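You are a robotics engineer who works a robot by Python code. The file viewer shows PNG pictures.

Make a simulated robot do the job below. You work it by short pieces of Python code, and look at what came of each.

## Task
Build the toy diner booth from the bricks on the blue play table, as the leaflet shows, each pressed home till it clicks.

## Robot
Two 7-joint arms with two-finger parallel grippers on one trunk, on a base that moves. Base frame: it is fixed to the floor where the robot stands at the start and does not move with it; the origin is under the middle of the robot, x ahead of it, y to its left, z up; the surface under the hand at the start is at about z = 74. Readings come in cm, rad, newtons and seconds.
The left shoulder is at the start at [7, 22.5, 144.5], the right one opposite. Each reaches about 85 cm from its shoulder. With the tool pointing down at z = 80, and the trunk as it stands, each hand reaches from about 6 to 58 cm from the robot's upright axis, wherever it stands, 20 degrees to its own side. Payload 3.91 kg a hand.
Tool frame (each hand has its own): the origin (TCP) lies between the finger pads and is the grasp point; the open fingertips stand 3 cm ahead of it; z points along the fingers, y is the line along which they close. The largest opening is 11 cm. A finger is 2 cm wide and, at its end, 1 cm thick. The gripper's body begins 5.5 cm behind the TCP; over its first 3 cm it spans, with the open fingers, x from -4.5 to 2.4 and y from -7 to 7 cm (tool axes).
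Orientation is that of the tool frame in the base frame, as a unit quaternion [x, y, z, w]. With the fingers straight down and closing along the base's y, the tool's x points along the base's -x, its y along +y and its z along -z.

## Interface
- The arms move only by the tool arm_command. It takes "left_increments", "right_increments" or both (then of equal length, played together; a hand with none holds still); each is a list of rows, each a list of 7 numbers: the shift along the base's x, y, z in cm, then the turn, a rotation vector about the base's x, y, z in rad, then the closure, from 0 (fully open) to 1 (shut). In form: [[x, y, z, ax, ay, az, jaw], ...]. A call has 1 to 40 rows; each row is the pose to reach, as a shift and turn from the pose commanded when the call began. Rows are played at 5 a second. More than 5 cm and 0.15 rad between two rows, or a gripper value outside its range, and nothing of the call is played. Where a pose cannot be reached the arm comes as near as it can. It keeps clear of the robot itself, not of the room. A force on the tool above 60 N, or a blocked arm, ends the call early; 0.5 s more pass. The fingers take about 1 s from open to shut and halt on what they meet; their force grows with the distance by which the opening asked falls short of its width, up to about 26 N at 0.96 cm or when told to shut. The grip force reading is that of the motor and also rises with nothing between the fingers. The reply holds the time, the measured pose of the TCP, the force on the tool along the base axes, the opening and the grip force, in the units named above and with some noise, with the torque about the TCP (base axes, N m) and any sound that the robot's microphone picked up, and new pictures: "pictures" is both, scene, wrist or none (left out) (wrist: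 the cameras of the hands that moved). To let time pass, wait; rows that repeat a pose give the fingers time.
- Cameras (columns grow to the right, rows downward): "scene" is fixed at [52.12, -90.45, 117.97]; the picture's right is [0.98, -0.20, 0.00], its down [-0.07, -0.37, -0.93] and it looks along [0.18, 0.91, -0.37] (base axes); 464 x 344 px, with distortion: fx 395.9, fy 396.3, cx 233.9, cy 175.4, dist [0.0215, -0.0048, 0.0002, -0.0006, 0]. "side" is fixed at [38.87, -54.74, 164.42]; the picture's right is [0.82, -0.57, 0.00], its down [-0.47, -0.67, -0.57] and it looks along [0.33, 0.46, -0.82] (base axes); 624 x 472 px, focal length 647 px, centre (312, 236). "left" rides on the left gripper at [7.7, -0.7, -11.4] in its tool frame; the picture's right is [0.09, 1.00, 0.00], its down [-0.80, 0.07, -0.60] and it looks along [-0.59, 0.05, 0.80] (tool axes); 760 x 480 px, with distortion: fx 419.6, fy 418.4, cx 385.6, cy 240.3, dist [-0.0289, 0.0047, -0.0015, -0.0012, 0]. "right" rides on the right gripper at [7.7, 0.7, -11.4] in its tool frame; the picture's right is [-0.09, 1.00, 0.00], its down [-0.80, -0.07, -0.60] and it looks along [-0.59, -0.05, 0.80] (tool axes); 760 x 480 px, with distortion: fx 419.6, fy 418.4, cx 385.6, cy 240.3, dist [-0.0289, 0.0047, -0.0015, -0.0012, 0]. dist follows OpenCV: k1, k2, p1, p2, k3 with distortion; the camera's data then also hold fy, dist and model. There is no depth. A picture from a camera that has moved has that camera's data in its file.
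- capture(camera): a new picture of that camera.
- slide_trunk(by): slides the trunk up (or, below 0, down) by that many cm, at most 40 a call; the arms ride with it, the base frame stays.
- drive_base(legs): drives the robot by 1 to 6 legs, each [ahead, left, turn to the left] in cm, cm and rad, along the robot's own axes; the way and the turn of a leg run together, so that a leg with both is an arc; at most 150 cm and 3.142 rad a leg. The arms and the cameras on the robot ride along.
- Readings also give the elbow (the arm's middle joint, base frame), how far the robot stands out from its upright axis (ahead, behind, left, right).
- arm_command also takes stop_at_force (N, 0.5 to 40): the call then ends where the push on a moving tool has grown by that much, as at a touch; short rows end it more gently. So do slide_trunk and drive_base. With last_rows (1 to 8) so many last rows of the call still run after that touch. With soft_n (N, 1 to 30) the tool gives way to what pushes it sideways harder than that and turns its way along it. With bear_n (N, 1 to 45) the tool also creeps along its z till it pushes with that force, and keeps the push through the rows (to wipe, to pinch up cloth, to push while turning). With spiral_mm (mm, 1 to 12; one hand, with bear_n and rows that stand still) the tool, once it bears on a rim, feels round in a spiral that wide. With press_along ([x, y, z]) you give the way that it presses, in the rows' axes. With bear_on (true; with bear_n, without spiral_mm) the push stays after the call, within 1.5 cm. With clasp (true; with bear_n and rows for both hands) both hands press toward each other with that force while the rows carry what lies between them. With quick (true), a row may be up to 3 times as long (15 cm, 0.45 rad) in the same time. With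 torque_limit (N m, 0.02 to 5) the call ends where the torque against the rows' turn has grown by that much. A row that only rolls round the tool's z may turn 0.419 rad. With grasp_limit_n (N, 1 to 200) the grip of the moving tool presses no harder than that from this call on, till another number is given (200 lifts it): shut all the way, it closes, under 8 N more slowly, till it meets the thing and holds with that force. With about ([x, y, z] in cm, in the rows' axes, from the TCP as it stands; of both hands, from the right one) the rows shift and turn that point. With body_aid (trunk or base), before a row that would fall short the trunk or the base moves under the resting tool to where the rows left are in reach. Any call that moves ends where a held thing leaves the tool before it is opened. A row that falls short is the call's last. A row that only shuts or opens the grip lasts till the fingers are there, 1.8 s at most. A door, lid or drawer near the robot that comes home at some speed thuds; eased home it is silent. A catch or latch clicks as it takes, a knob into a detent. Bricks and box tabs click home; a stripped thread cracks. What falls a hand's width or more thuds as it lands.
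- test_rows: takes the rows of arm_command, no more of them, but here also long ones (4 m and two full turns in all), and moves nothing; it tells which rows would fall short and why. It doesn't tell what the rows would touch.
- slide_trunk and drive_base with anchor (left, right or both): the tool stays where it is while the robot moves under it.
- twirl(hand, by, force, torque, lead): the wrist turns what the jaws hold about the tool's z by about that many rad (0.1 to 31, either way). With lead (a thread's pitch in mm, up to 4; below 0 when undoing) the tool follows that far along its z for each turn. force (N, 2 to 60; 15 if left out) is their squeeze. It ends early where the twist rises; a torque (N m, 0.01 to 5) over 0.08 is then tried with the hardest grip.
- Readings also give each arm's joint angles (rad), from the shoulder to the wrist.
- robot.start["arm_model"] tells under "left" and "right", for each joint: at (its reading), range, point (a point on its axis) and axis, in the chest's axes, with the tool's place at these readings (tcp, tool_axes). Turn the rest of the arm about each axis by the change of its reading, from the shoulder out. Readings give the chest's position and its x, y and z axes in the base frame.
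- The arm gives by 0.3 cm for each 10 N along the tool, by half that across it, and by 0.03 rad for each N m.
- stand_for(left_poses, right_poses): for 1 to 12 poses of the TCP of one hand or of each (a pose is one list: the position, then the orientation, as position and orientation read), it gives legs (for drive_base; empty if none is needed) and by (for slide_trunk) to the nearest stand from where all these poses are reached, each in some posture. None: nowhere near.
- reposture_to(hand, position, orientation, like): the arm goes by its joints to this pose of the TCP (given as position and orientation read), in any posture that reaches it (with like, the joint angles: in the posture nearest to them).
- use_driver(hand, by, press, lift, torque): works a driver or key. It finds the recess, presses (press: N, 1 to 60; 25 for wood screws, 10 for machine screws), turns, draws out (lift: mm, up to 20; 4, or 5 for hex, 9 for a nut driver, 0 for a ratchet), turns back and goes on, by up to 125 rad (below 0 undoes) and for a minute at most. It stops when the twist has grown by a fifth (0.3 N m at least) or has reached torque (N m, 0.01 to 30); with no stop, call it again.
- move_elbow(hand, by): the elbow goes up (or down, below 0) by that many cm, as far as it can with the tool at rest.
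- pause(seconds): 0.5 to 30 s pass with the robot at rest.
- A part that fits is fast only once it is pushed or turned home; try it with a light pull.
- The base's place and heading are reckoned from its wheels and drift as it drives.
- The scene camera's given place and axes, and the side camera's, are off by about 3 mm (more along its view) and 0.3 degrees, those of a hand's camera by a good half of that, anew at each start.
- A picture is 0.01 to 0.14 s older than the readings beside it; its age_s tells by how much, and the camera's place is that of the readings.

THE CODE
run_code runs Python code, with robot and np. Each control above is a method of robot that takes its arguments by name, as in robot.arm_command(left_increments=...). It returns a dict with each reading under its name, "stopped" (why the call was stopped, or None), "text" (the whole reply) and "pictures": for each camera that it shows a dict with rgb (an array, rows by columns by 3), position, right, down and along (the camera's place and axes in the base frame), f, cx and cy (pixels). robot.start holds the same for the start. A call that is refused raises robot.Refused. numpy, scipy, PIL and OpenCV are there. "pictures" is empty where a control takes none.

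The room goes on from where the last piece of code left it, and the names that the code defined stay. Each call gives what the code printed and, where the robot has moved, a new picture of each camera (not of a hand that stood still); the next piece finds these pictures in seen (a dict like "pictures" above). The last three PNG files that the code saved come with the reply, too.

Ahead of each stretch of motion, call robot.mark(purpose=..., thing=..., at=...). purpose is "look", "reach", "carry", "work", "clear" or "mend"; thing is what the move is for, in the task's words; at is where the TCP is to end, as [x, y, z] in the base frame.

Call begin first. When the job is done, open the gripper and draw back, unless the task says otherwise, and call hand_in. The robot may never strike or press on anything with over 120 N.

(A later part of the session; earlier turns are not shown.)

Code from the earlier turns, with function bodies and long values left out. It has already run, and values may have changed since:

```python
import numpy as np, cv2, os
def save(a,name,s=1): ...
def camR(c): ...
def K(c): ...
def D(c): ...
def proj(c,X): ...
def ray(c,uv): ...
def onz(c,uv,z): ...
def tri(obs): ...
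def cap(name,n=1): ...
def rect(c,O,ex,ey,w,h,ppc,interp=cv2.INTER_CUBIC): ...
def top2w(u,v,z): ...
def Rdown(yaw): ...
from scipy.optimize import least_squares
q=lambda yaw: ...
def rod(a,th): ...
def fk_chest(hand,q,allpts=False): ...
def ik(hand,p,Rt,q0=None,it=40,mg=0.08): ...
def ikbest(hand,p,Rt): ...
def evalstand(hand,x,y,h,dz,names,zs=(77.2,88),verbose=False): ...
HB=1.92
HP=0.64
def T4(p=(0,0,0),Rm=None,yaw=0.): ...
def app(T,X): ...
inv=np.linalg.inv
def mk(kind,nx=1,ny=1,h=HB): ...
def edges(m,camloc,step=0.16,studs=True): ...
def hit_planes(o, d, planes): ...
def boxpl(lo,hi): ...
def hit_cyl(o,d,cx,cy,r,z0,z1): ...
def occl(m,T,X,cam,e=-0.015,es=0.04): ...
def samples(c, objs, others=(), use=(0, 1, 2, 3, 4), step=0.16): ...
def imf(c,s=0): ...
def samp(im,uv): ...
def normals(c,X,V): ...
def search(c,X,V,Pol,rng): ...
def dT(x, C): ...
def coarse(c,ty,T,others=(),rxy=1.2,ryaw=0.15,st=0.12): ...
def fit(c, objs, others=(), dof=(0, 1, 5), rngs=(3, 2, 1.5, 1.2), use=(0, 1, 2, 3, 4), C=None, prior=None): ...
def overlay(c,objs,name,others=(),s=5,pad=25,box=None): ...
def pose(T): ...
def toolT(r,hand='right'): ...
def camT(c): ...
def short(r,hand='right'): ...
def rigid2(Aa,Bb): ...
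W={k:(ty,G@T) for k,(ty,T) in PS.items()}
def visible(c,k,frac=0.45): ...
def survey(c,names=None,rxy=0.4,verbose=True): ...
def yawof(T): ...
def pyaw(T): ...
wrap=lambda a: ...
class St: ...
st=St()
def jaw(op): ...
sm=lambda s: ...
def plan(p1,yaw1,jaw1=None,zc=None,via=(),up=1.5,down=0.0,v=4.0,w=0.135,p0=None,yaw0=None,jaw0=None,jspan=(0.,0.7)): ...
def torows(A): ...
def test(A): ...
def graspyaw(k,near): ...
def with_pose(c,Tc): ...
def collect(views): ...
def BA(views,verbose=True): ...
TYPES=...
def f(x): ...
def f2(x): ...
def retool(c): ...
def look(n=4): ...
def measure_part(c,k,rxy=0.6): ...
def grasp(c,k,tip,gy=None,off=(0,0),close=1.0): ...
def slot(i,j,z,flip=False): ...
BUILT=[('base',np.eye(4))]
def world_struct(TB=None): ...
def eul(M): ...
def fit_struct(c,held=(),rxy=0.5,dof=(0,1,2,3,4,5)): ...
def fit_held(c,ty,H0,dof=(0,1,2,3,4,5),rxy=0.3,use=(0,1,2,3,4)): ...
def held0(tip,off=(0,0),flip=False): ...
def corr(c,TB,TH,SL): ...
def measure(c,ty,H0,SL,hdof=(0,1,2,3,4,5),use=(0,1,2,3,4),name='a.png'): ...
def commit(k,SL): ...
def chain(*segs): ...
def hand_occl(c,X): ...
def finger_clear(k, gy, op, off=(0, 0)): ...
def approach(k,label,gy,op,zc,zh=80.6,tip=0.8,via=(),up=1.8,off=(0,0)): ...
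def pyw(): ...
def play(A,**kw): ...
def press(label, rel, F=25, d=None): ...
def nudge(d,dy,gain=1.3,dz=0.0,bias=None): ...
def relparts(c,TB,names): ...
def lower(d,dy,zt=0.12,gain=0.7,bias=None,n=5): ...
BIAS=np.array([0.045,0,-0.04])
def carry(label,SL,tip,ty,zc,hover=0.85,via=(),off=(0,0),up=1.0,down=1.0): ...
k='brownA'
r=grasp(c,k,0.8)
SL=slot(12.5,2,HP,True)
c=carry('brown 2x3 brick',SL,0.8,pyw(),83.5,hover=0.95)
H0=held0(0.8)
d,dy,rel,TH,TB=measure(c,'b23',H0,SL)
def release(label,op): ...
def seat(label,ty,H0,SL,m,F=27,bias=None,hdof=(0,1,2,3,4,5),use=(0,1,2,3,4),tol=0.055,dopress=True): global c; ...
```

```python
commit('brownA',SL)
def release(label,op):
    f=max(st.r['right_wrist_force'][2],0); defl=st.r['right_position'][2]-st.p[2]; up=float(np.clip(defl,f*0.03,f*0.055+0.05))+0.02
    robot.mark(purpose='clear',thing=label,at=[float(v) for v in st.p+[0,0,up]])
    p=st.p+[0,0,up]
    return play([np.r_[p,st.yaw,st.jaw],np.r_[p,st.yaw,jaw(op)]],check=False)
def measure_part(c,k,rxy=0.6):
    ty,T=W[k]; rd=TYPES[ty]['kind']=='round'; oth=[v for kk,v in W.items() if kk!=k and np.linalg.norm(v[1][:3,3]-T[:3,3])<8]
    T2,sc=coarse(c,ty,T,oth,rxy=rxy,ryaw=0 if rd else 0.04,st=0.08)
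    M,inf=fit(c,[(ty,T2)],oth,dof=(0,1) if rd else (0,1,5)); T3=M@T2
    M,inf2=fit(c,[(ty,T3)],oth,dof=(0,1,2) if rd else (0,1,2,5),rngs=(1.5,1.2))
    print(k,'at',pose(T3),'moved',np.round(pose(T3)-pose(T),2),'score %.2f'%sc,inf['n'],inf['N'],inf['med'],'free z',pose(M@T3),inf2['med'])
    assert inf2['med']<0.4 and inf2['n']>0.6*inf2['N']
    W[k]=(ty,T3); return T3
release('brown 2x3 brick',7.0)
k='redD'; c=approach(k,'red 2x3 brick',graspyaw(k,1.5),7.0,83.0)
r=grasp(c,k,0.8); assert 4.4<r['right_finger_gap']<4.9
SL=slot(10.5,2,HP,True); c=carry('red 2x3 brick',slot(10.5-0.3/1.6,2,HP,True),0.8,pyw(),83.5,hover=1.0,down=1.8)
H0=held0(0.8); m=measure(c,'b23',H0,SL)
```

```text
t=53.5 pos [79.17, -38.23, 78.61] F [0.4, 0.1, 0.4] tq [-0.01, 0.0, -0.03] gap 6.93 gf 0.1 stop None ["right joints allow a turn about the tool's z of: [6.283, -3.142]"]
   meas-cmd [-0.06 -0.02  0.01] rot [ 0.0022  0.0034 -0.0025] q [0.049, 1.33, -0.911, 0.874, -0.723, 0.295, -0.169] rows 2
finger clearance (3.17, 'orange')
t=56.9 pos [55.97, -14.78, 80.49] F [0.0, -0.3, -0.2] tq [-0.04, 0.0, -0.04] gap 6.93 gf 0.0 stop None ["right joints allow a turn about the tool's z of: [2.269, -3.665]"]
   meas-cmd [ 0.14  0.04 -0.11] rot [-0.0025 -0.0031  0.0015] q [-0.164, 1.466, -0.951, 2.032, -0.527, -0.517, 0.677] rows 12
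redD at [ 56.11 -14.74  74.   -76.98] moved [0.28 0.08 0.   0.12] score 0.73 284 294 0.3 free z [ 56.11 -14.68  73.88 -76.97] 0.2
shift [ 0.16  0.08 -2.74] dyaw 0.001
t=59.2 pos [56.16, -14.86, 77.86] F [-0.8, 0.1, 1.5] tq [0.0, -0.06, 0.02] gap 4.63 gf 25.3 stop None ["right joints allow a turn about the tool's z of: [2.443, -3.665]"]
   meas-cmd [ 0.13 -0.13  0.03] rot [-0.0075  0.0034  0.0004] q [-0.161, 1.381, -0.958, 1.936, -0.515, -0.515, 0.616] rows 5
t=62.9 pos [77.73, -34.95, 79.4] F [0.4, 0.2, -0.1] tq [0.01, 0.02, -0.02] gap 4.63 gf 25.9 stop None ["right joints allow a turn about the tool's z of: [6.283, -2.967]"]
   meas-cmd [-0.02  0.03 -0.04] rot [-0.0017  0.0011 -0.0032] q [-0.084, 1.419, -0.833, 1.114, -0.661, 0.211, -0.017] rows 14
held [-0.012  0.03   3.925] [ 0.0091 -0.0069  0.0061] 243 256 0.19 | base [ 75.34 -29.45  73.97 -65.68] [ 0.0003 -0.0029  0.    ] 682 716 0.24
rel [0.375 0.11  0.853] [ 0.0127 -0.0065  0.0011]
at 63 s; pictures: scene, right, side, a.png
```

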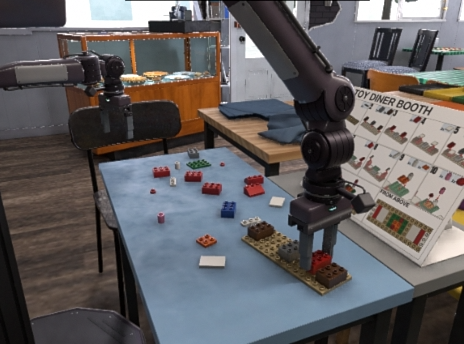

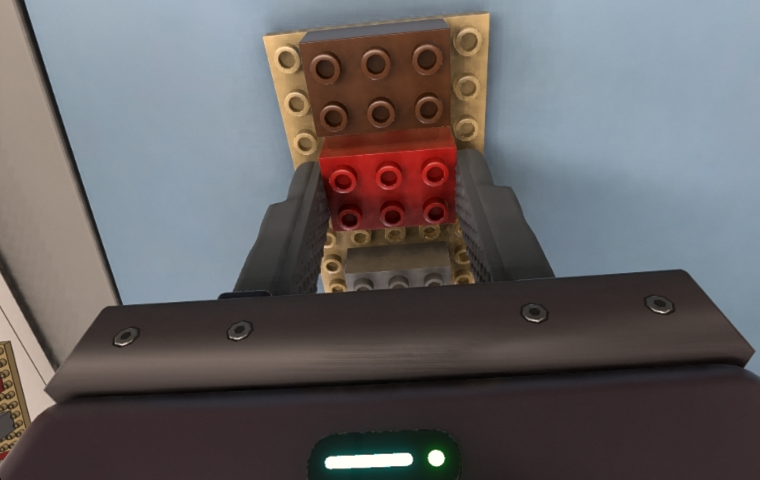

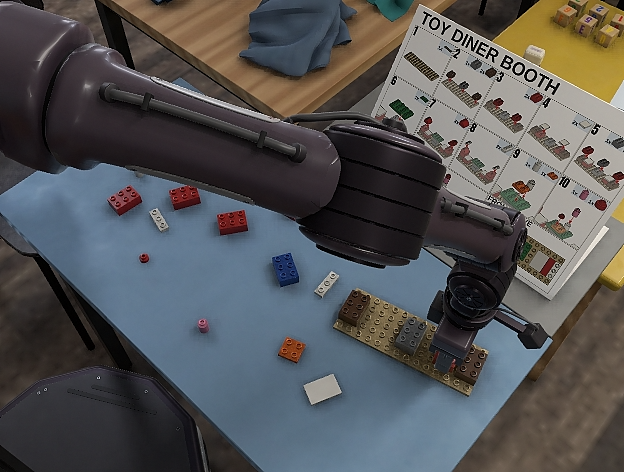

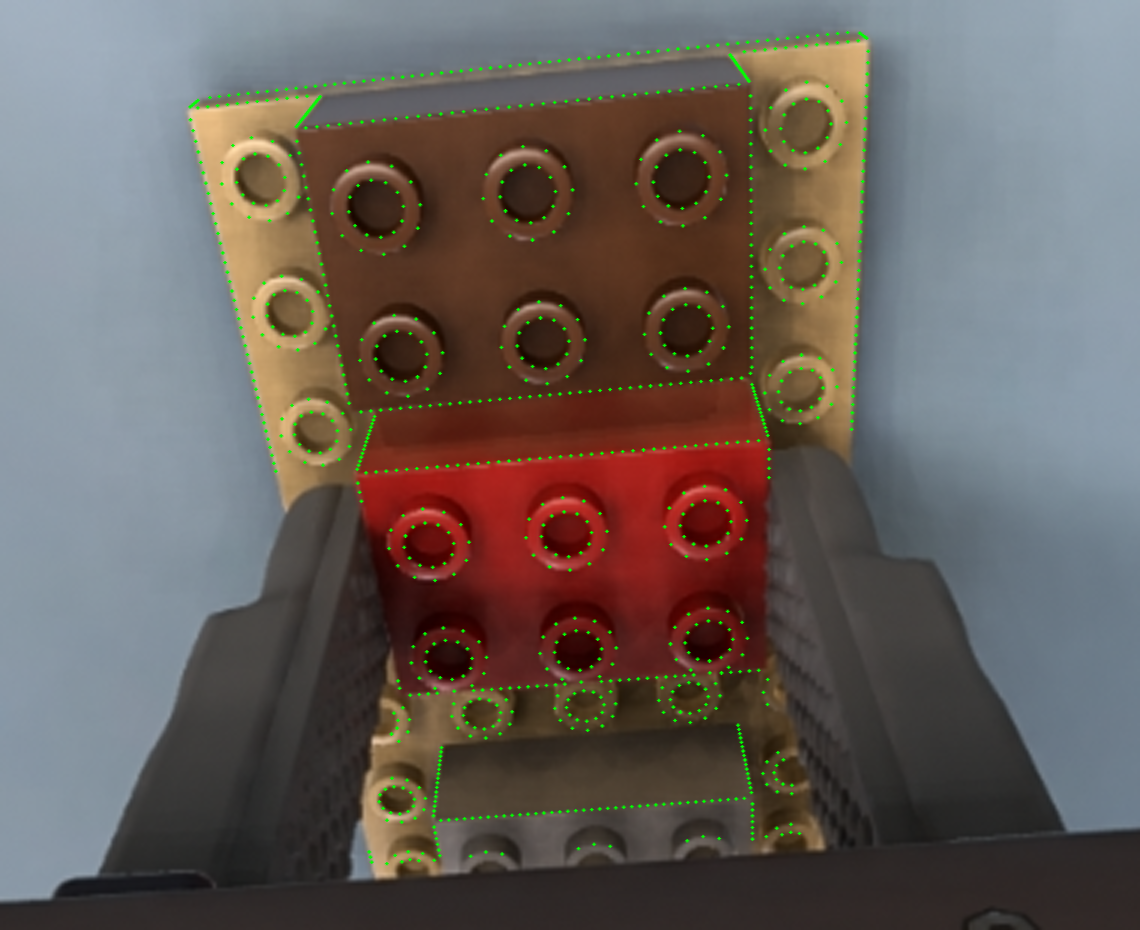

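```python
def fit_held(c,ty,H0,dof=(0,1,2,3,4,5),rxy=0.3,use=(0,1,2,3,4)):
    T=c['tool']@H0; rd=TYPES[ty]['kind']=='round'
    oth=[(t,T4((0,0,0.12))@Tt) for t,Tt in world_struct()[1:] if Tt[2,3]+TYPES[t]['h']>T[2,3]+0.3]
    T2,sc=coarse(c,ty,T,oth,rxy=rxy,ryaw=0,st=0.05)
    M,inf=fit(c,[(ty,T2)],oth,dof=(0,1) if rd else (0,1,5),rngs=(3,2),use=use); T2=M@T2
    if rd: dof=[d for d in dof if d!=5]
    M,inf=fit(c,[(ty,T2)],oth,dof=dof,rngs=(2,1.5,1.2),use=use,prior=[[1,1,.3,.1,.1,1][d] for d in dof]); return M@T2,inf
m=measure(c,'b23',H0,SL,name=None)
m=seat('red 2x3 brick','b23',H0,SL,m)
```

```text
held [-0.018  0.03   3.929] [ 0.009  -0.0086  0.0058] 210 219 0.19 | base [ 75.34 -29.45  73.97 -65.68] [ 0.0003 -0.0029  0.    ] 682 716 0.24
rel [0.382 0.109 0.849] [ 0.0126 -0.0082  0.0008]
t=63.7 pos [77.85, -35.16, 79.11] F [-0.4, -0.2, 0.0] tq [-0.02, -0.02, 0.03] gap 4.63 gf 26.0 stop None ["right joints allow a turn about the tool's z of: [6.283, -2.967]"]
   meas-cmd [-0.11  0.05 -0.05] rot [-0.0017  0.0011 -0.0025] q [-0.07, 1.403, -0.833, 1.086, -0.672, 0.215, -0.038] rows 3
held [0.012 0.011 3.918] [0.0013 0.0003 0.0027] 198 207 0.17 | base [ 75.35 -29.51  73.93 -65.65] [ 0.0004 -0.0017  0.    ] 660 705 0.23
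rel [0.118 0.012 0.671] [ 0.0043  0.0001 -0.002 ]
t=64.4 pos [77.91, -35.23, 79.21] F [0.6, 0.2, 0.2] tq [0.02, 0.02, -0.01] gap 4.63 gf 25.8 stop None ["right joints allow a turn about the tool's z of: [6.283, -2.967]"]
   meas-cmd [-0.06  0.02  0.15] rot [-0.0017  0.0011 -0.0043] q [-0.065, 1.398, -0.833, 1.075, -0.677, 0.215, -0.045] rows 2
held [0.011 0.008 3.929] [0.0001 0.0023 0.0023] 203 209 0.15 | base [ 75.29 -29.45  74.06 -65.65] [ 0.     -0.0015  0.    ] 635 663 0.21
rel [0.023 0.008 0.572] [ 0.0027  0.0027 -0.0028]
t=65.2 pos [77.93, -35.24, 78.88] F [0.6, -0.8, 4.4] tq [-0.03, -0.02, 0.04] gap 4.63 gf 25.6 stop None ["right joints allow a turn about the tool's z of: [6.283, -3.142]"]
   meas-cmd [-0.02 -0.01  0.26] rot [-0.0011 -0.0017 -0.006 ] q [-0.058, 1.388, -0.834, 1.063, -0.681, 0.211, -0.054] rows 4
held [ 2.900e-02 -2.000e-03  3.909e+00] [-0.0035  0.0053  0.0012] 199 203 0.16 | base [ 75.32 -29.45  73.86 -65.84] [ 0.0001 -0.0029  0.    ] 639 658 0.22
rel [-0.024 -0.     0.361] [-0.0011  0.0064 -0.0015]
NOT ENTERED
at 65 s; pictures: scene, right, side
```

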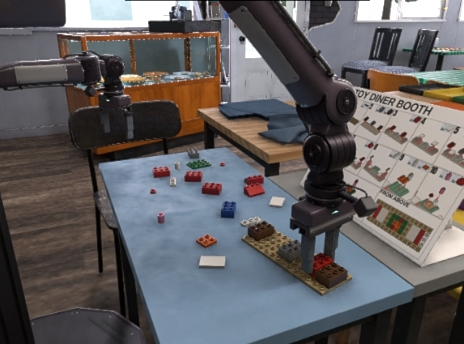

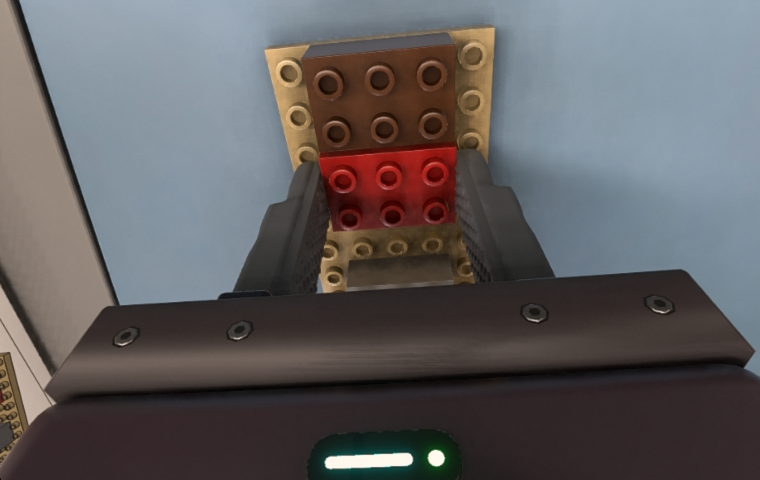

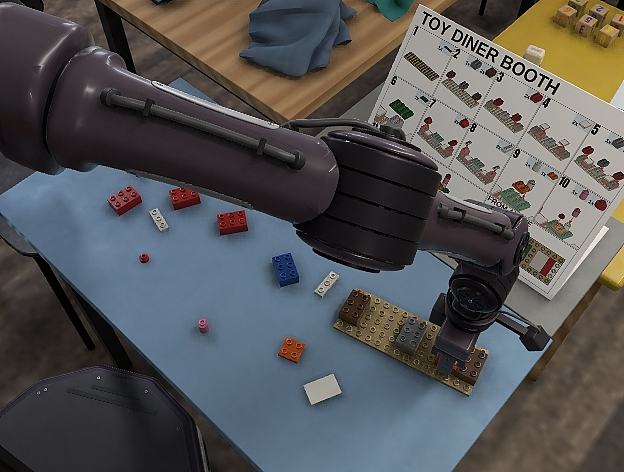

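```python
r=press('red 2x3 brick',m[2],27); print('HEARD',r.get('heard'))
c=look(); m=measure(c,'b23',H0,SL); SEATED=[(c,list(BUILT)+[('b23',SL)],m[4])]
```

```text
t=66.2 pos [77.91, -35.3, 78.45] F [-3.0, -0.1, 21.8] tq [0.01, 0.08, 0.07] gap 4.63 gf 26.1 stop None ["right joints allow a turn about the tool's z of: [6.283, -3.142]", 'heard: click']
   meas-cmd [-0.04 -0.07  0.88] rot [-0.0038 -0.0023 -0.006 ] q [-0.03, 1.356, -0.838, 1.018, -0.702, 0.211, -0.087] rows 4
HEARD click
held [0.009 0.012 3.91 ] [ 0.0028 -0.0014  0.0028] 165 172 0.15 | base [ 75.35 -29.5   73.97 -65.79] [-0.0005 -0.0023  0.    ] 592 614 0.22
rel [-0.005  0.009  0.007] [0.005  0.0003 0.0003]
at 66 s; pictures: scene, right, side, a.png
```

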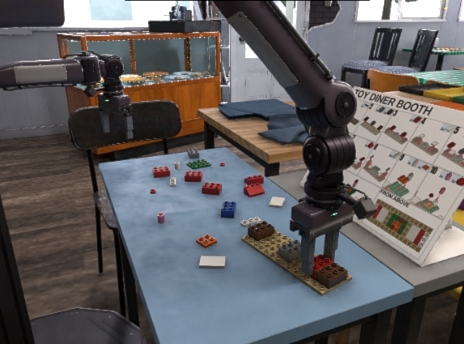

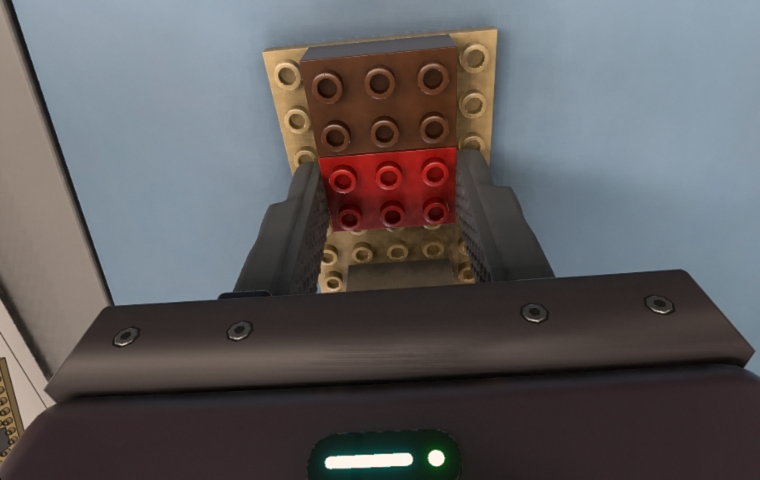

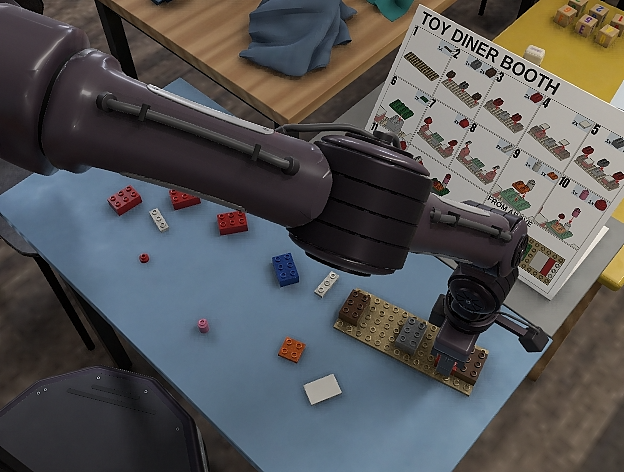

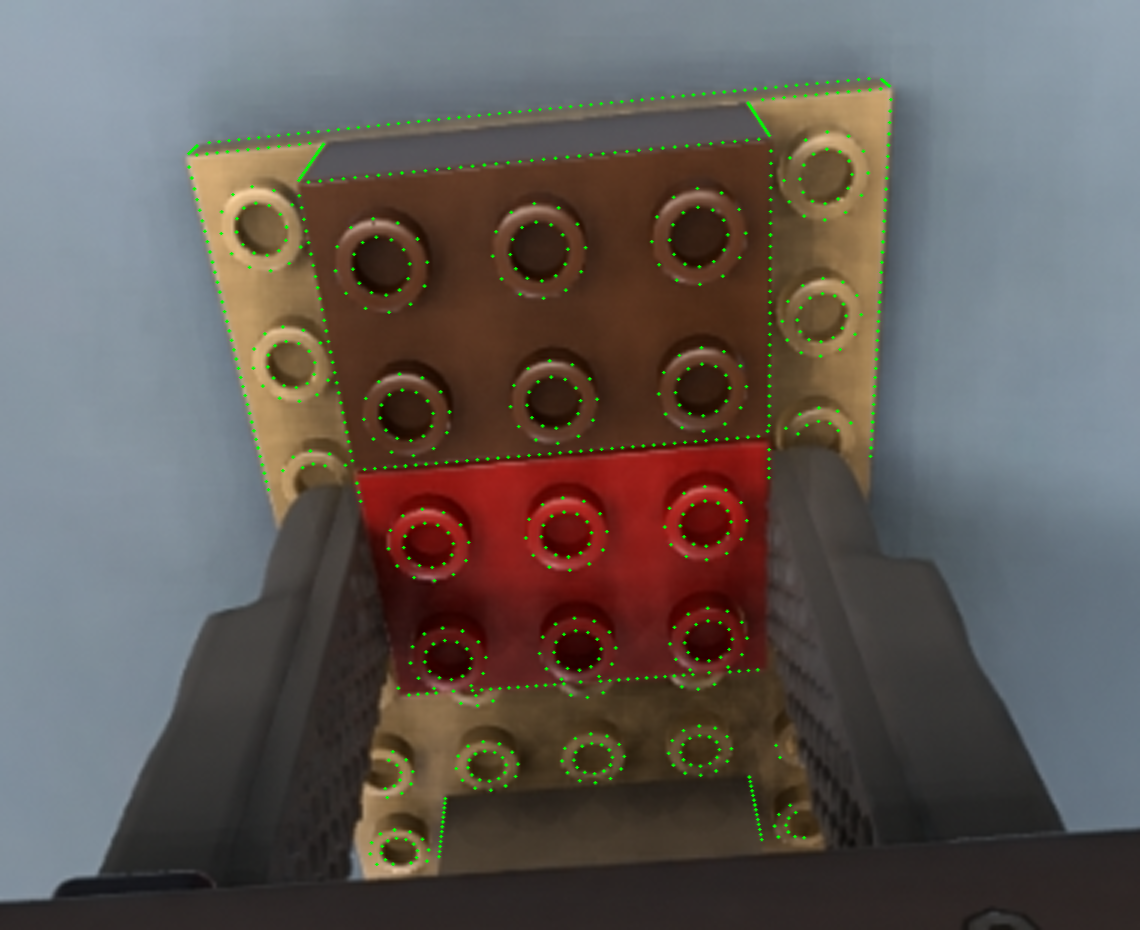

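```python
commit('redD',SL)
def fit_held(c,ty,H0,dof=(0,1,2,3,4,5),rxy=0.3,use=(0,1,2,3,4)):
    T=c['tool']@H0; rd=TYPES[ty]['kind']=='round'
    oth=[(t,T4((0,0,0.12))@Tt) for t,Tt in world_struct()[1:] if Tt[2,3]+TYPES[t]['h']>T[2,3]+0.3]
    T2,sc=coarse(c,ty,T,oth,rxy=rxy,ryaw=0,st=0.05)
    M,inf=fit(c,[(ty,T2)],oth,dof=(0,1,2) if rd else (0,1,2,5),rngs=(3,2),use=use,prior=[1,1,.5] if rd else [1,1,.5,1]); T2=M@T2
    if rd: dof=[d for d in dof if d!=5]
    M,inf=fit(c,[(ty,T2)],oth,dof=dof,rngs=(2,1.5,1.2),use=use,prior=[[1,1,.3,.008,.008,1][d] for d in dof]); return M@T2,inf
BIAS=np.array([0.02,0,-0.01])
release('red 2x3 brick',7.0)
k='redC'; c=approach(k,'red 2x3 brick',graspyaw(k,1.5),7.0,83.0)
r=grasp(c,k,0.75); assert 4.4<r['right_finger_gap']<4.9
SL=slot(2.5,2,HP,True); c=carry('red 2x3 brick',slot(2.5+0.3/1.6,2,HP,True),0.8,pyw(),83.5,hover=1.0,down=1.8)
H0=held0(0.8); m=measure(c,'b23',H0,SL)
assert np.hypot(*m[2][:2,3])<0.6
m=seat('red 2x3 brick','b23',H0,SL,m)
```

```text
t=67.1 pos [77.86, -35.25, 78.44] F [-0.2, 0.7, 0.0] tq [0.0, 0.0, -0.02] gap 6.96 gf 0.0 stop None ["right joints allow a turn about the tool's z of: [6.283, -3.142]"]
   meas-cmd [-0.09 -0.02 -0.03] rot [-0.0017  0.0011 -0.006 ] q [-0.052, 1.375, -0.834, 1.052, -0.684, 0.208, -0.063] rows 2
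finger clearance (3.34, 'slopeB')
t=70.3 pos [64.71, 4.75, 80.55] F [0.0, -0.3, 0.2] tq [0.0, 0.02, 0.01] gap 6.96 gf 0.0 stop None ["right joints allow a turn about the tool's z of: [4.887, -4.712]"]
   meas-cmd [-0.01  0.14 -0.05] rot [-0.0033  0.005   0.    ] q [0.33, 0.833, -0.792, 1.604, -1.243, -0.702, 1.44] rows 14
redC at [  64.94    4.64   74.   -113.87] moved [ 0.22  0.03  0.   -0.04] score 0.77 286 294 0.29 free z [  64.97    4.69   73.88 -113.88] 0.15
shift [ 0.19 -0.02 -2.85] dyaw -0.001
t=72.7 pos [64.94, 4.53, 77.72] F [0.7, -0.8, -0.3] tq [-0.01, 0.01, 0.01] gap 4.66 gf 25.7 stop None ["right joints allow a turn about the tool's z of: [4.363, -4.712]"]
   meas-cmd [ 0.03 -0.09 -0.02] rot [-0.0055  0.0012 -0.0037] q [0.316, 0.805, -0.822, 1.522, -1.14, -0.703, 1.349] rows 5
t=75.9 pos [72.96, -23.97, 79.52] F [-0.2, 0.0, 0.5] tq [0.01, -0.01, -0.04] gap 4.66 gf 25.8 stop None ["right joints allow a turn about the tool's z of: [2.793, -3.142]"]
   meas-cmd [ 0.11 -0.03  0.08] rot [-0.0028 -0.0006 -0.0022] q [-0.063, 1.464, -0.843, 1.504, -0.661, -0.058, 0.229] rows 14
held [-0.093  0.01   3.81 ] [ 0.0012 -0.0129  0.0013] 244 257 0.19 | base [ 75.45 -29.5   73.99 -65.67] [-0.0049 -0.0034  0.    ] 662 696 0.19
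rel [-0.271  0.084  1.07 ] [ 0.0029 -0.016  -0.004 ]
t=76.8 pos [72.8, -23.66, 78.94] F [0.3, 0.7, 0.4] tq [-0.01, 0.01, 0.01] gap 4.66 gf 25.5 stop None ["right joints allow a turn about the tool's z of: [2.793, -3.142]"]
   meas-cmd [-0.04  0.02 -0.06] rot [-0.0028 -0.0006  0.003 ] q [-0.054, 1.443, -0.841, 1.491, -0.668, -0.068, 0.209] rows 3
held [-0.086  0.014  3.797] [ 0.0024 -0.0132  0.002 ] 240 256 0.18 | base [ 75.38 -29.49  73.96 -65.7 ] [-0.0041 -0.0037  0.    ] 655 689 0.2
rel [-0.008 -0.009  0.645] [ 0.0047 -0.0166  0.0057]
t=77.7 pos [72.84, -23.7, 78.69] F [-1.3, -0.9, 5.9] tq [0.01, 0.02, 0.04] gap 4.66 gf 25.8 stop None ["right joints allow a turn about the tool's z of: [6.283, -3.142]"]
   meas-cmd [ 0.02 -0.04  0.22] rot [-0.0034  0.0022 -0.0024] q [-0.049, 1.429, -0.84, 1.475, -0.675, -0.07, 0.208] rows 4
held [-0.089  0.011  3.799] [ 0.0013 -0.0139  0.0015] 240 255 0.18 | base [ 75.38 -29.5   73.97 -65.89] [-0.0038 -0.0031  0.    ] 634 661 0.21
rel [0.032 0.01  0.336] [ 0.0061 -0.0174 -0.0002]
t=78.7 pos [72.94, -23.65, 78.52] F [-4.3, -0.5, 22.5] tq [-0.08, 0.1, 0.02] gap 4.66 gf 25.4 stop None ["right joints allow a turn about the tool's z of: [6.283, -3.142]", 'heard: click']
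   meas-cmd [0.12 0.01 1.01] rot [-0.005   0.0033 -0.0024] q [-0.04, 1.408, -0.84, 1.447, -0.686, -0.068, 0.19] rows 4
HEARD click
held [-0.103  0.006  3.824] [-0.0018 -0.0108  0.0017] 223 232 0.18 | base [ 75.46 -29.46  74.09 -65.93] [-0.0045 -0.0041  0.    ] 600 618 0.19
rel [ 0.046  0.01  -0.04 ] [ 0.0039 -0.0134 -0.    ]
at 79 s; pictures: scene, right, side, a.png
```

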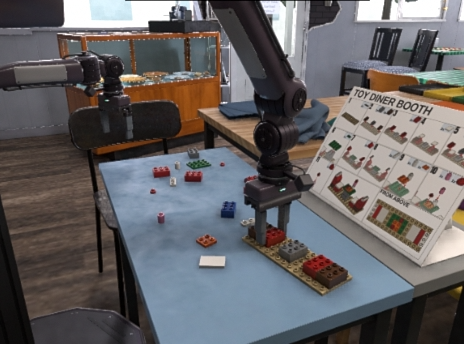

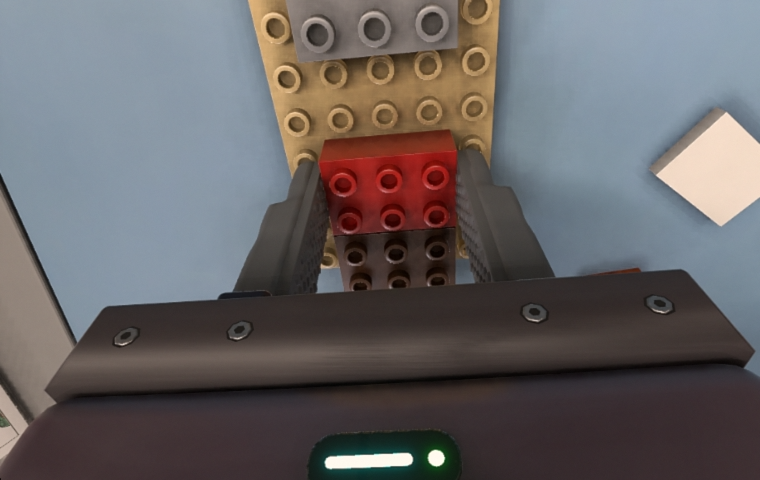

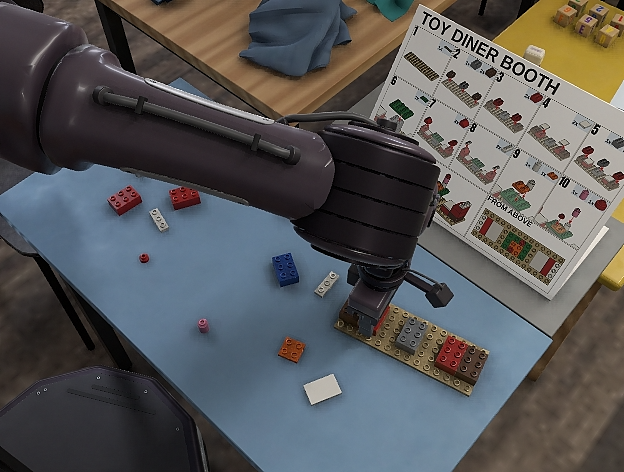

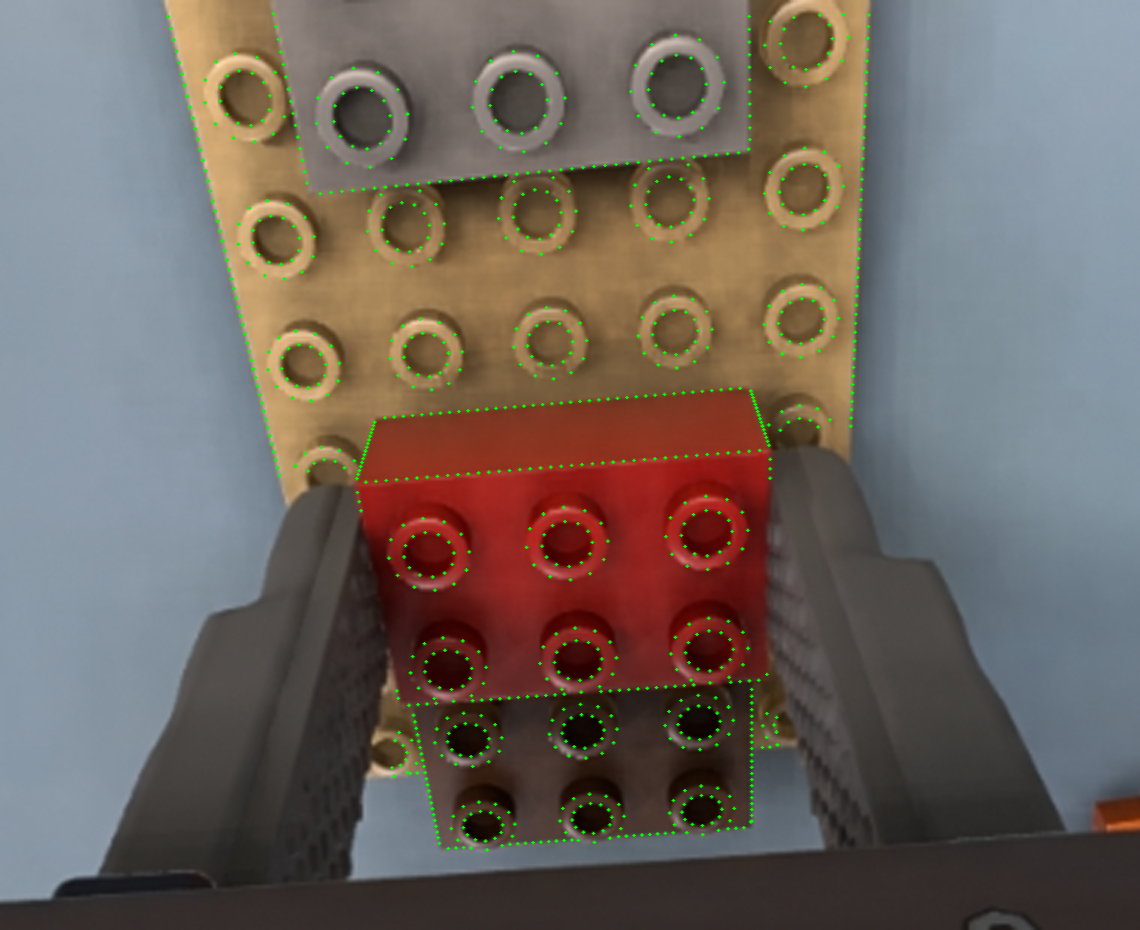

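```python
SEATED.append((c,list(BUILT)+[('b23',SL)],m[4]))
def calib(SE):
    data=[]
    for c_,bl,TB in SE:
        objs=[(t,TB@T) for t,T in bl]
        for n_,(ty,T) in enumerate(objs):
            oth=objs[:n_]+objs[n_+1:]; mm=TYPES[ty]
            P,Tn,Pol,Cl=edges(mm,app(inv(T),c_['position'])); X=app(T,P); V=Tn@T[:3,:3].T; uv=proj(c_,X)
            ok=(uv[:,0]>4)&(uv[:,0]<755)&(uv[:,1]>4)&(uv[:,1]<475)&((X-c_['position'])@c_['along']>2)&~occl(mm,T,X,c_['position'])&~hand_occl(c_,X)
            for t2,T2 in oth: ok&=~occl(TYPES[t2],T2,X+[0,0,0.03]*(Cl==2)[:,None],c_['position'],e=0.0,es=0.08)
            if ok.sum()<5: continue
            P,X,V,Pol,Cl=P[ok],X[ok],V[ok],Pol[ok],Cl[ok]; tg,n,w,off=search(c_,X,V,Pol,2.0); B=np.zeros((len(P),3,7))
            for i,p in enumerate(P):
                if Cl[i]>=3:
                    s=min(mm['studs'],key=lambda s:np.hypot(p[0]-s[0],p[1]-s[1])); dd=np.r_[p[:2]-s,0]; dd/=np.linalg.norm(dd); B[i,2,0]=1; B[i,:,1 if Cl[i]==3 else 2]=dd
                else:
                    B[i,0,3 if Cl[i]!=1 else 6]=np.sign(p[0])*(abs(p[0])>mm['a']-1e-3); B[i,1,3 if Cl[i]!=1 else 6]=np.sign(p[1])*(abs(p[1])>mm['b']-1e-3)
                    if Cl[i]==0: B[i,2,4]=1
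                    if Cl[i]==2: B[i,2,5]=1
            data.append((len(data),c_,T,P,B,tg,n,w))
    ids=[id(s[0]) for s in SE]
    def f(x):
        out=[]
        for _,c_,T,P,B,tg,n,w in data:
            k=ids.index(id(c_)); M=dT(x[7+6*k:13+6*k],c_['tool'][:3,3])
            out.append(np.sqrt(w)*((proj(c_,app(M@T,P+B@x[:7]))-tg)*n).sum(1))
        return np.concatenate(out+[x[:7]*3])
    s=least_squares(f,np.zeros(7+6*len(SE)),loss='soft_l1',f_scale=0.3); sd=0.3*np.sqrt(np.diag(inv(s.jac.T@s.jac)))
    print('SH,SRI,SRO,side,topz,botz,vert',np.round(s.x[:7],3),np.round(sd[:7],3),np.median(np.abs(s.fun)))
calib(SEATED)
save(c['rgb'][115:300,300:480],'a.png',6)
```

```text
SH,SRI,SRO,side,topz,botz,vert [-0.027  0.004 -0.006  0.    -0.005  0.036 -0.01 ] [0.061 0.001 0.001 0.001 0.061 0.061 0.001] 0.16974234397331917
at 79 s; pictures: a.png
```

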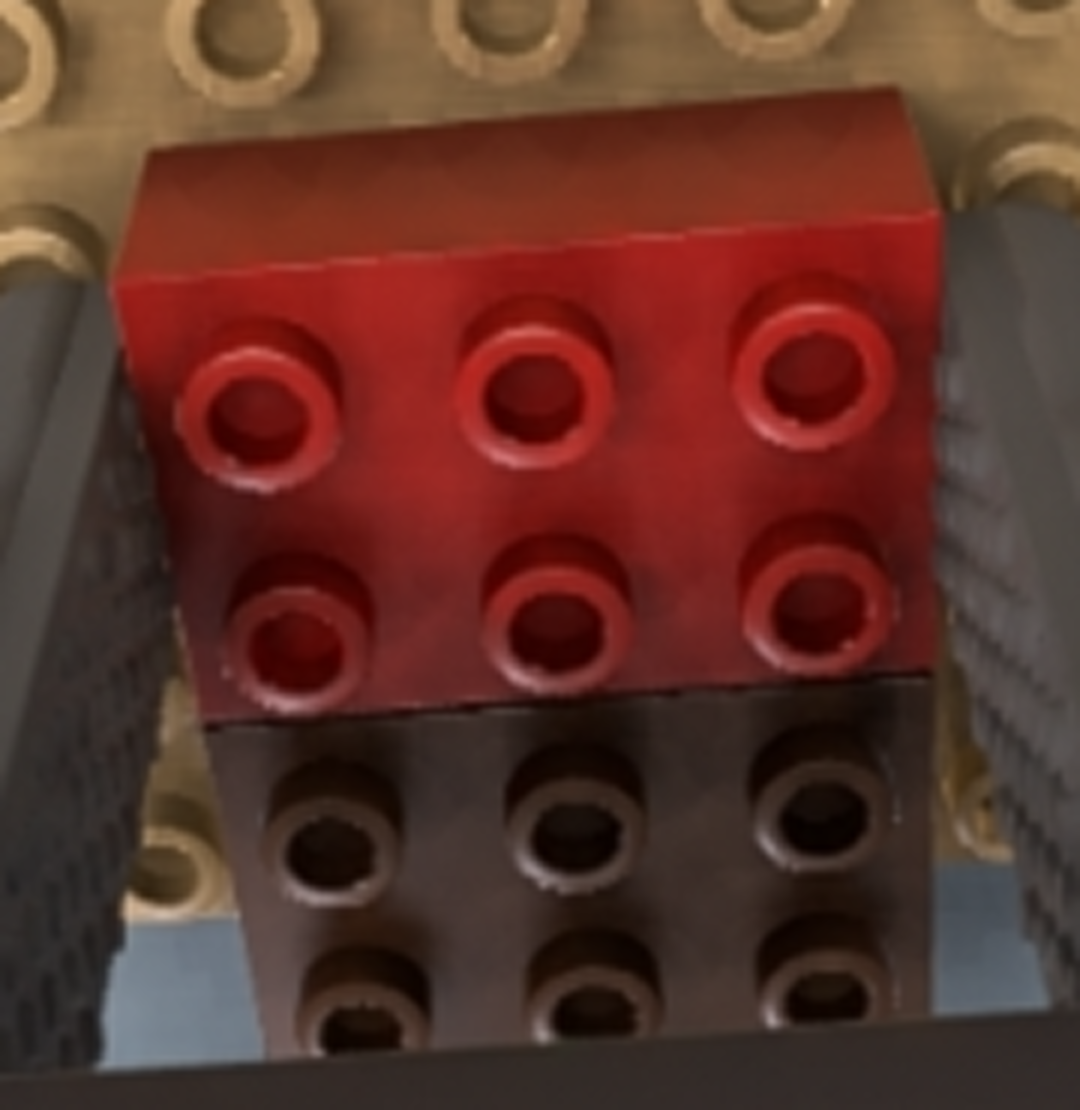

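```python
SH=0.41;SRO=0.462;SRI=0.294
_edges=edges
def edges(m,camloc,step=0.16,studs=True):
    P,Tn,Pol,Cl=_edges(m,camloc,step,studs); P=P.copy()
    P[Cl==2,2]+=0.04
    if m['kind']!='round': P[Cl==1,:2]-=0.008*np.sign(P[Cl==1,:2])
    return P,Tn,Pol,Cl
def hand_occl(c,X):
    if 'tool' not in c: return np.zeros(len(X),bool)
    Ti=inv(c['tool']); o=app(Ti,X); d=app(Ti,c['position'])-o; g=c['gap']/2+(-0.03 if not c.get('_tight') else 0.16)
    uv=proj(c,X); H=uv[:,1]>307-(uv[:,0]-105)*0.064-5
    for s in (1,-1):
        for (z0,z1,th,w) in ((-6,0.6,2.1,1.2),(0,3.1,1.3,1.12)):
            ys=sorted([s*g,s*(c['gap']/2+th)]); H|=hit_planes(o,d,boxpl([-w,ys[0],z0],[w,ys[1],z1]))
    return H
mm=measure(c,'b23',H0,SL,name=None)
commit('redC',SL); BIAS=np.array([0.01,0,0.0])
release('red 2x3 brick',7.0)
k='tileA'; c=approach(k,'white 2x3 tile',graspyaw(k,1.5),7.0,82.5,zh=79.2,tip=0.15)
r=grasp(c,k,0.15); assert 4.4<r['right_finger_gap']<4.9
cg=look(); cg['_tight']=True; H0=held0(0.15); TH,inf=fit_held(cg,'tile',H0); print(np.round((inv(cg['tool'])@TH)[:3,3],3),eul(inv(H0)@inv(cg['tool'])@TH),pose(TH),inf['n'],inf['med'])
overlay(cg,[('tile',TH)],'a.png',s=6);
```

```text
held [-0.066  0.009  3.772] [-0.001  -0.0042  0.0016] 225 232 0.17 | base [ 75.45 -29.46  74.1  -65.93] [-0.0037 -0.0037  0.    ] 601 619 0.15
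rel [ 0.006  0.012 -0.001] [ 0.0047 -0.0059 -0.0001]
t=79.8 pos [72.88, -23.65, 78.51] F [0.5, 0.2, -0.7] tq [0.02, -0.02, 0.0] gap 6.94 gf 0.1 stop None ["right joints allow a turn about the tool's z of: [6.283, -3.142]"]
   meas-cmd [ 0.06  0.01 -0.03] rot [-0.0029  0.0066 -0.0041] q [-0.047, 1.421, -0.84, 1.468, -0.682, -0.073, 0.202] rows 2
finger clearance (4.51, 'orange')
t=81.8 pos [59.41, -28.1, 79.22] F [1.2, 0.4, -0.3] tq [0.02, 0.01, 0.01] gap 6.94 gf 0.0 stop None ["right joints allow a turn about the tool's z of: [1.92, -4.014]"]
   meas-cmd [-0.16  0.03  0.02] rot [-0.0025  0.0032 -0.0019] q [-0.251, 1.649, -1.141, 1.824, -0.18, -0.175, 1.005] rows 9
tileA at [  59.61  -28.02   74.   -103.84] moved [0.04 0.11 0.   0.11] score 0.78 131 133 0.37 free z [  59.64  -27.96   73.85 -103.86] 0.08
shift [ 0.16  0.09 -2.13] dyaw 0.004
t=84.1 pos [59.83, -28.07, 77.14] F [-0.4, -0.9, 2.6] tq [0.04, 0.02, 0.01] gap 4.68 gf 26.4 stop None ["right joints allow a turn about the tool's z of: [1.92, -3.84]"]
   meas-cmd [ 0.15 -0.03  0.07] rot [-0.0025  0.0031 -0.0044] q [-0.243, 1.571, -1.127, 1.747, -0.206, -0.173, 0.974] rows 5
[-0.054  0.005  3.149] [-0.0011 -0.0032  0.0044] [ 59.77 -28.05  74.    76.23] 128 0.11
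at 84 s; pictures: scene, right, side, a.png
```

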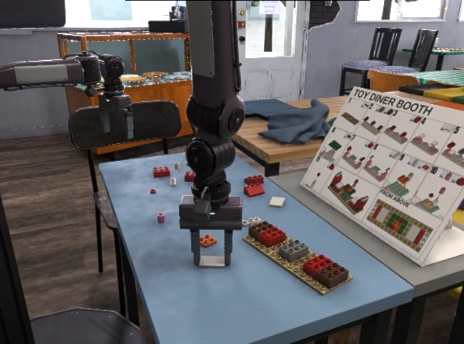

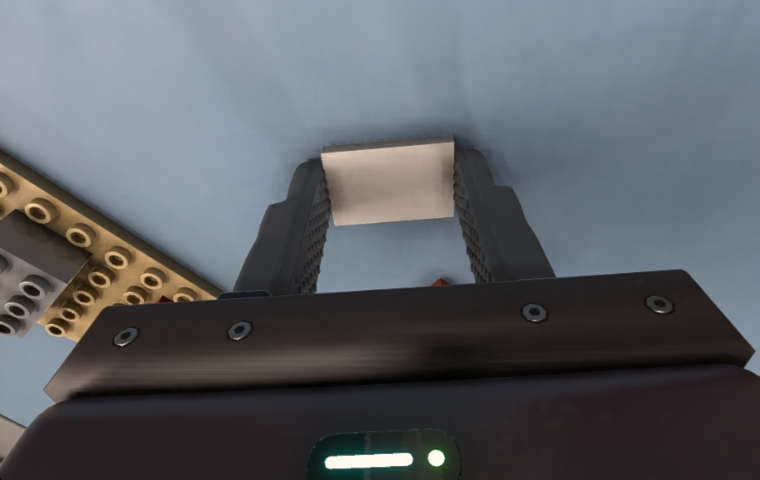

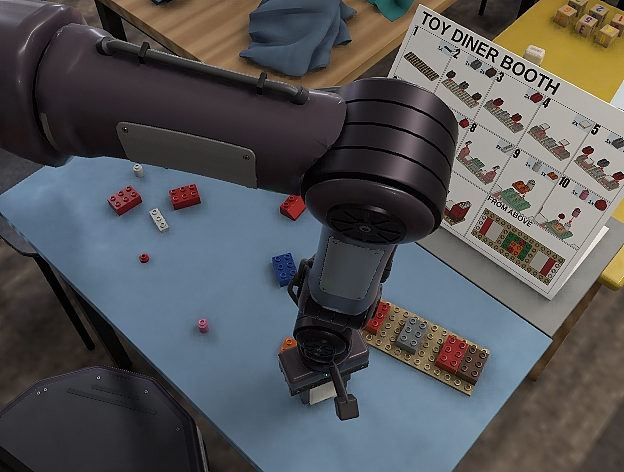

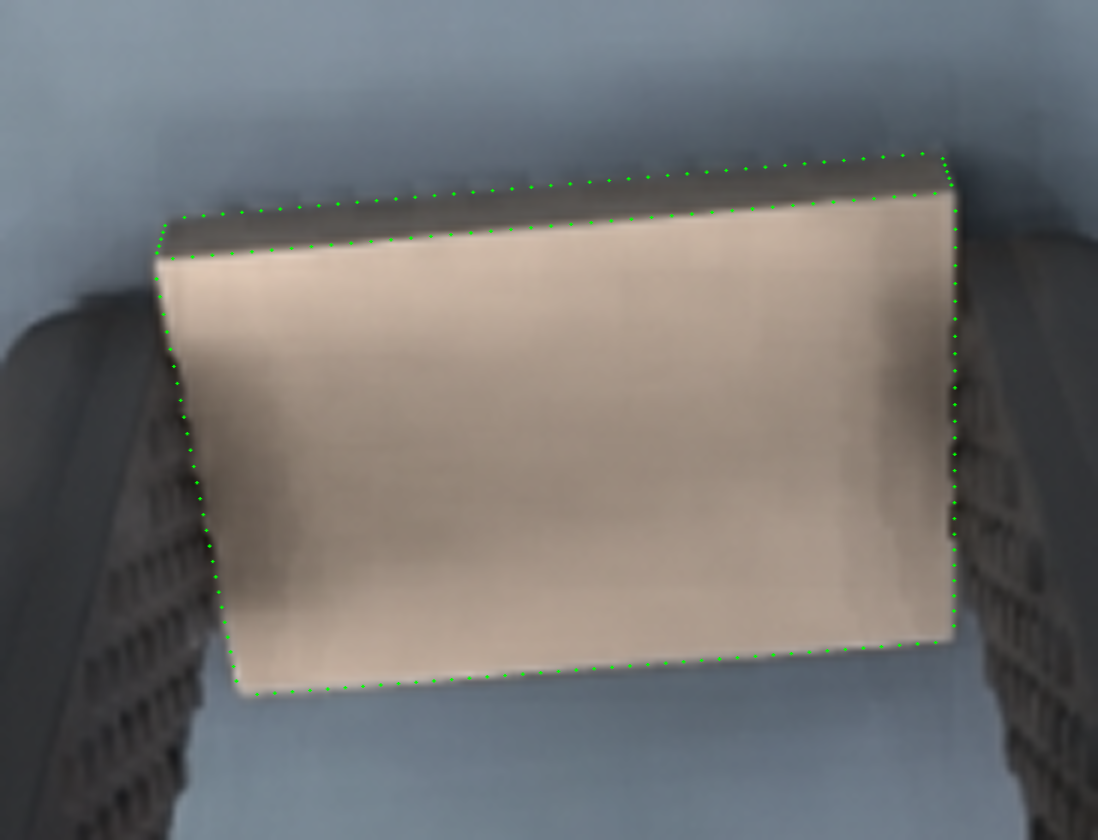

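```python
def fit_held(c,ty,H0,dof=(0,1,2,3,4,5),rxy=0.3,use=(0,1,2,3,4)):
    T=c['tool']@H0; rd=TYPES[ty]['kind']=='round'; c['_tight']=ty in ('tile','p13','p22','p34','rp','rb')
    oth=[(t,T4((0,0,0.12))@Tt) for t,Tt in world_struct()[1:] if Tt[2,3]+TYPES[t]['h']>T[2,3]+0.3]
    T2,sc=coarse(c,ty,T,oth,rxy=rxy,ryaw=0,st=0.05)
    if rd: dof=[d for d in dof if d!=5]
    d1=[d for d in dof if d not in (3,4)]; pr=[1,1,.3,.008,.008,1]
    M,inf=fit(c,[(ty,T2)],oth,dof=d1,rngs=(3,2),use=use,prior=[pr[d] for d in d1]); T2=M@T2
    M,inf=fit(c,[(ty,T2)],oth,dof=dof,rngs=(2,1.5,1.2),use=use,prior=[pr[d] for d in dof]); c['_tight']=False
    return M@T2,inf
H0=inv(cg['tool'])@TH
SL=slot(10.5,2,HP+HB,True); c=carry('white 2x3 tile',SL,0.15,pyw(),83.0,hover=1.0,down=0.8)
m=measure(c,'tile',H0,SL,hdof=(0,1,2,5))
assert np.hypot(*m[2][:2,3])<0.5 and abs((inv(c['tool'])@m[3])[2,3]-H0[2,3])<0.1
m=seat('white 2x3 tile','tile',H0,SL,m,hdof=(0,1,5),F=25)
```

```text
t=86.7 pos [78.09, -35.33, 80.67] F [0.2, 0.7, -0.5] tq [-0.03, 0.01, -0.01] gap 4.68 gf 26.1 stop None ["right joints allow a turn about the tool's z of: [6.283, -2.967]"]
   meas-cmd [ 0.03 -0.03 -0.04] rot [ 0.0012 -0.0055 -0.0015] q [-0.126, 1.468, -0.808, 1.152, -0.646, 0.23, 0.016] rows 11
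held [-0.037  0.004  3.14 ] [-0.      0.     -0.0002] 133 133 0.17 | base [ 75.53 -29.45  73.98 -65.91] [ 0.0004 -0.002   0.    ] 844 879 0.18
rel [0.075 0.017 1.035] [-0.0041 -0.0024  0.0008]
t=87.6 pos [78.06, -35.33, 80.29] F [0.2, 0.3, 0.3] tq [0.02, 0.0, 0.0] gap 4.68 gf 26.2 stop None ["right joints allow a turn about the tool's z of: [6.283, -2.967]"]
   meas-cmd [-0.05  0.02  0.01] rot [-0.0022 -0.0034 -0.0008] q [-0.117, 1.45, -0.808, 1.133, -0.653, 0.227, 0.0] rows 3
held [-0.042  0.006  3.149] [ 0.     -0.      0.0001] 133 133 0.14 | base [ 75.48 -29.47  73.87 -65.86] [-0.0009 -0.001   0.    ] 837 875 0.17
rel [0.032 0.033 0.684] [-0.0034 -0.0017  0.0007]
t=88.5 pos [78.03, -35.48, 80.1] F [-1.8, 0.2, 6.1] tq [-0.02, 0.06, 0.0] gap 4.68 gf 26.0 stop None ["right joints allow a turn about the tool's z of: [6.283, -2.967]"]
   meas-cmd [-0.09 -0.13  0.36] rot [-0.0011 -0.0017 -0.0031] q [-0.093, 1.424, -0.808, 1.098, -0.681, 0.223, -0.03] rows 4
held [-0.042  0.005  3.149] [ 0.     -0.      0.0005] 133 133 0.14 | base [ 75.49 -29.57  74.   -65.92] [ 0.0003 -0.0013  0.    ] 816 836 0.17
rel [-0.011 -0.001  0.349] [-0.0006 -0.0023  0.0004]
t=89.6 pos [78.09, -35.42, 79.64] F [-2.7, 0.6, 19.1] tq [0.06, 0.14, 0.04] gap 4.68 gf 26.0 stop None ["right joints allow a turn about the tool's z of: [6.283, -2.967]", 'heard: click']
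   meas-cmd [-0.03 -0.07  0.79] rot [-0.0011 -0.0017 -0.0031] q [-0.073, 1.4, -0.808, 1.065, -0.698, 0.22, -0.056] rows 4
HEARD click
held [-0.048  0.005  3.149] [-0.      0.     -0.0009] 133 133 0.13 | base [ 75.56 -29.53  73.98 -65.91] [ 0.0005 -0.0028  0.    ] 721 751 0.16
rel [-0.005 -0.003  0.008] [ 0.001  -0.0019 -0.0011]
at 90 s; pictures: scene, right, side, a.png
```

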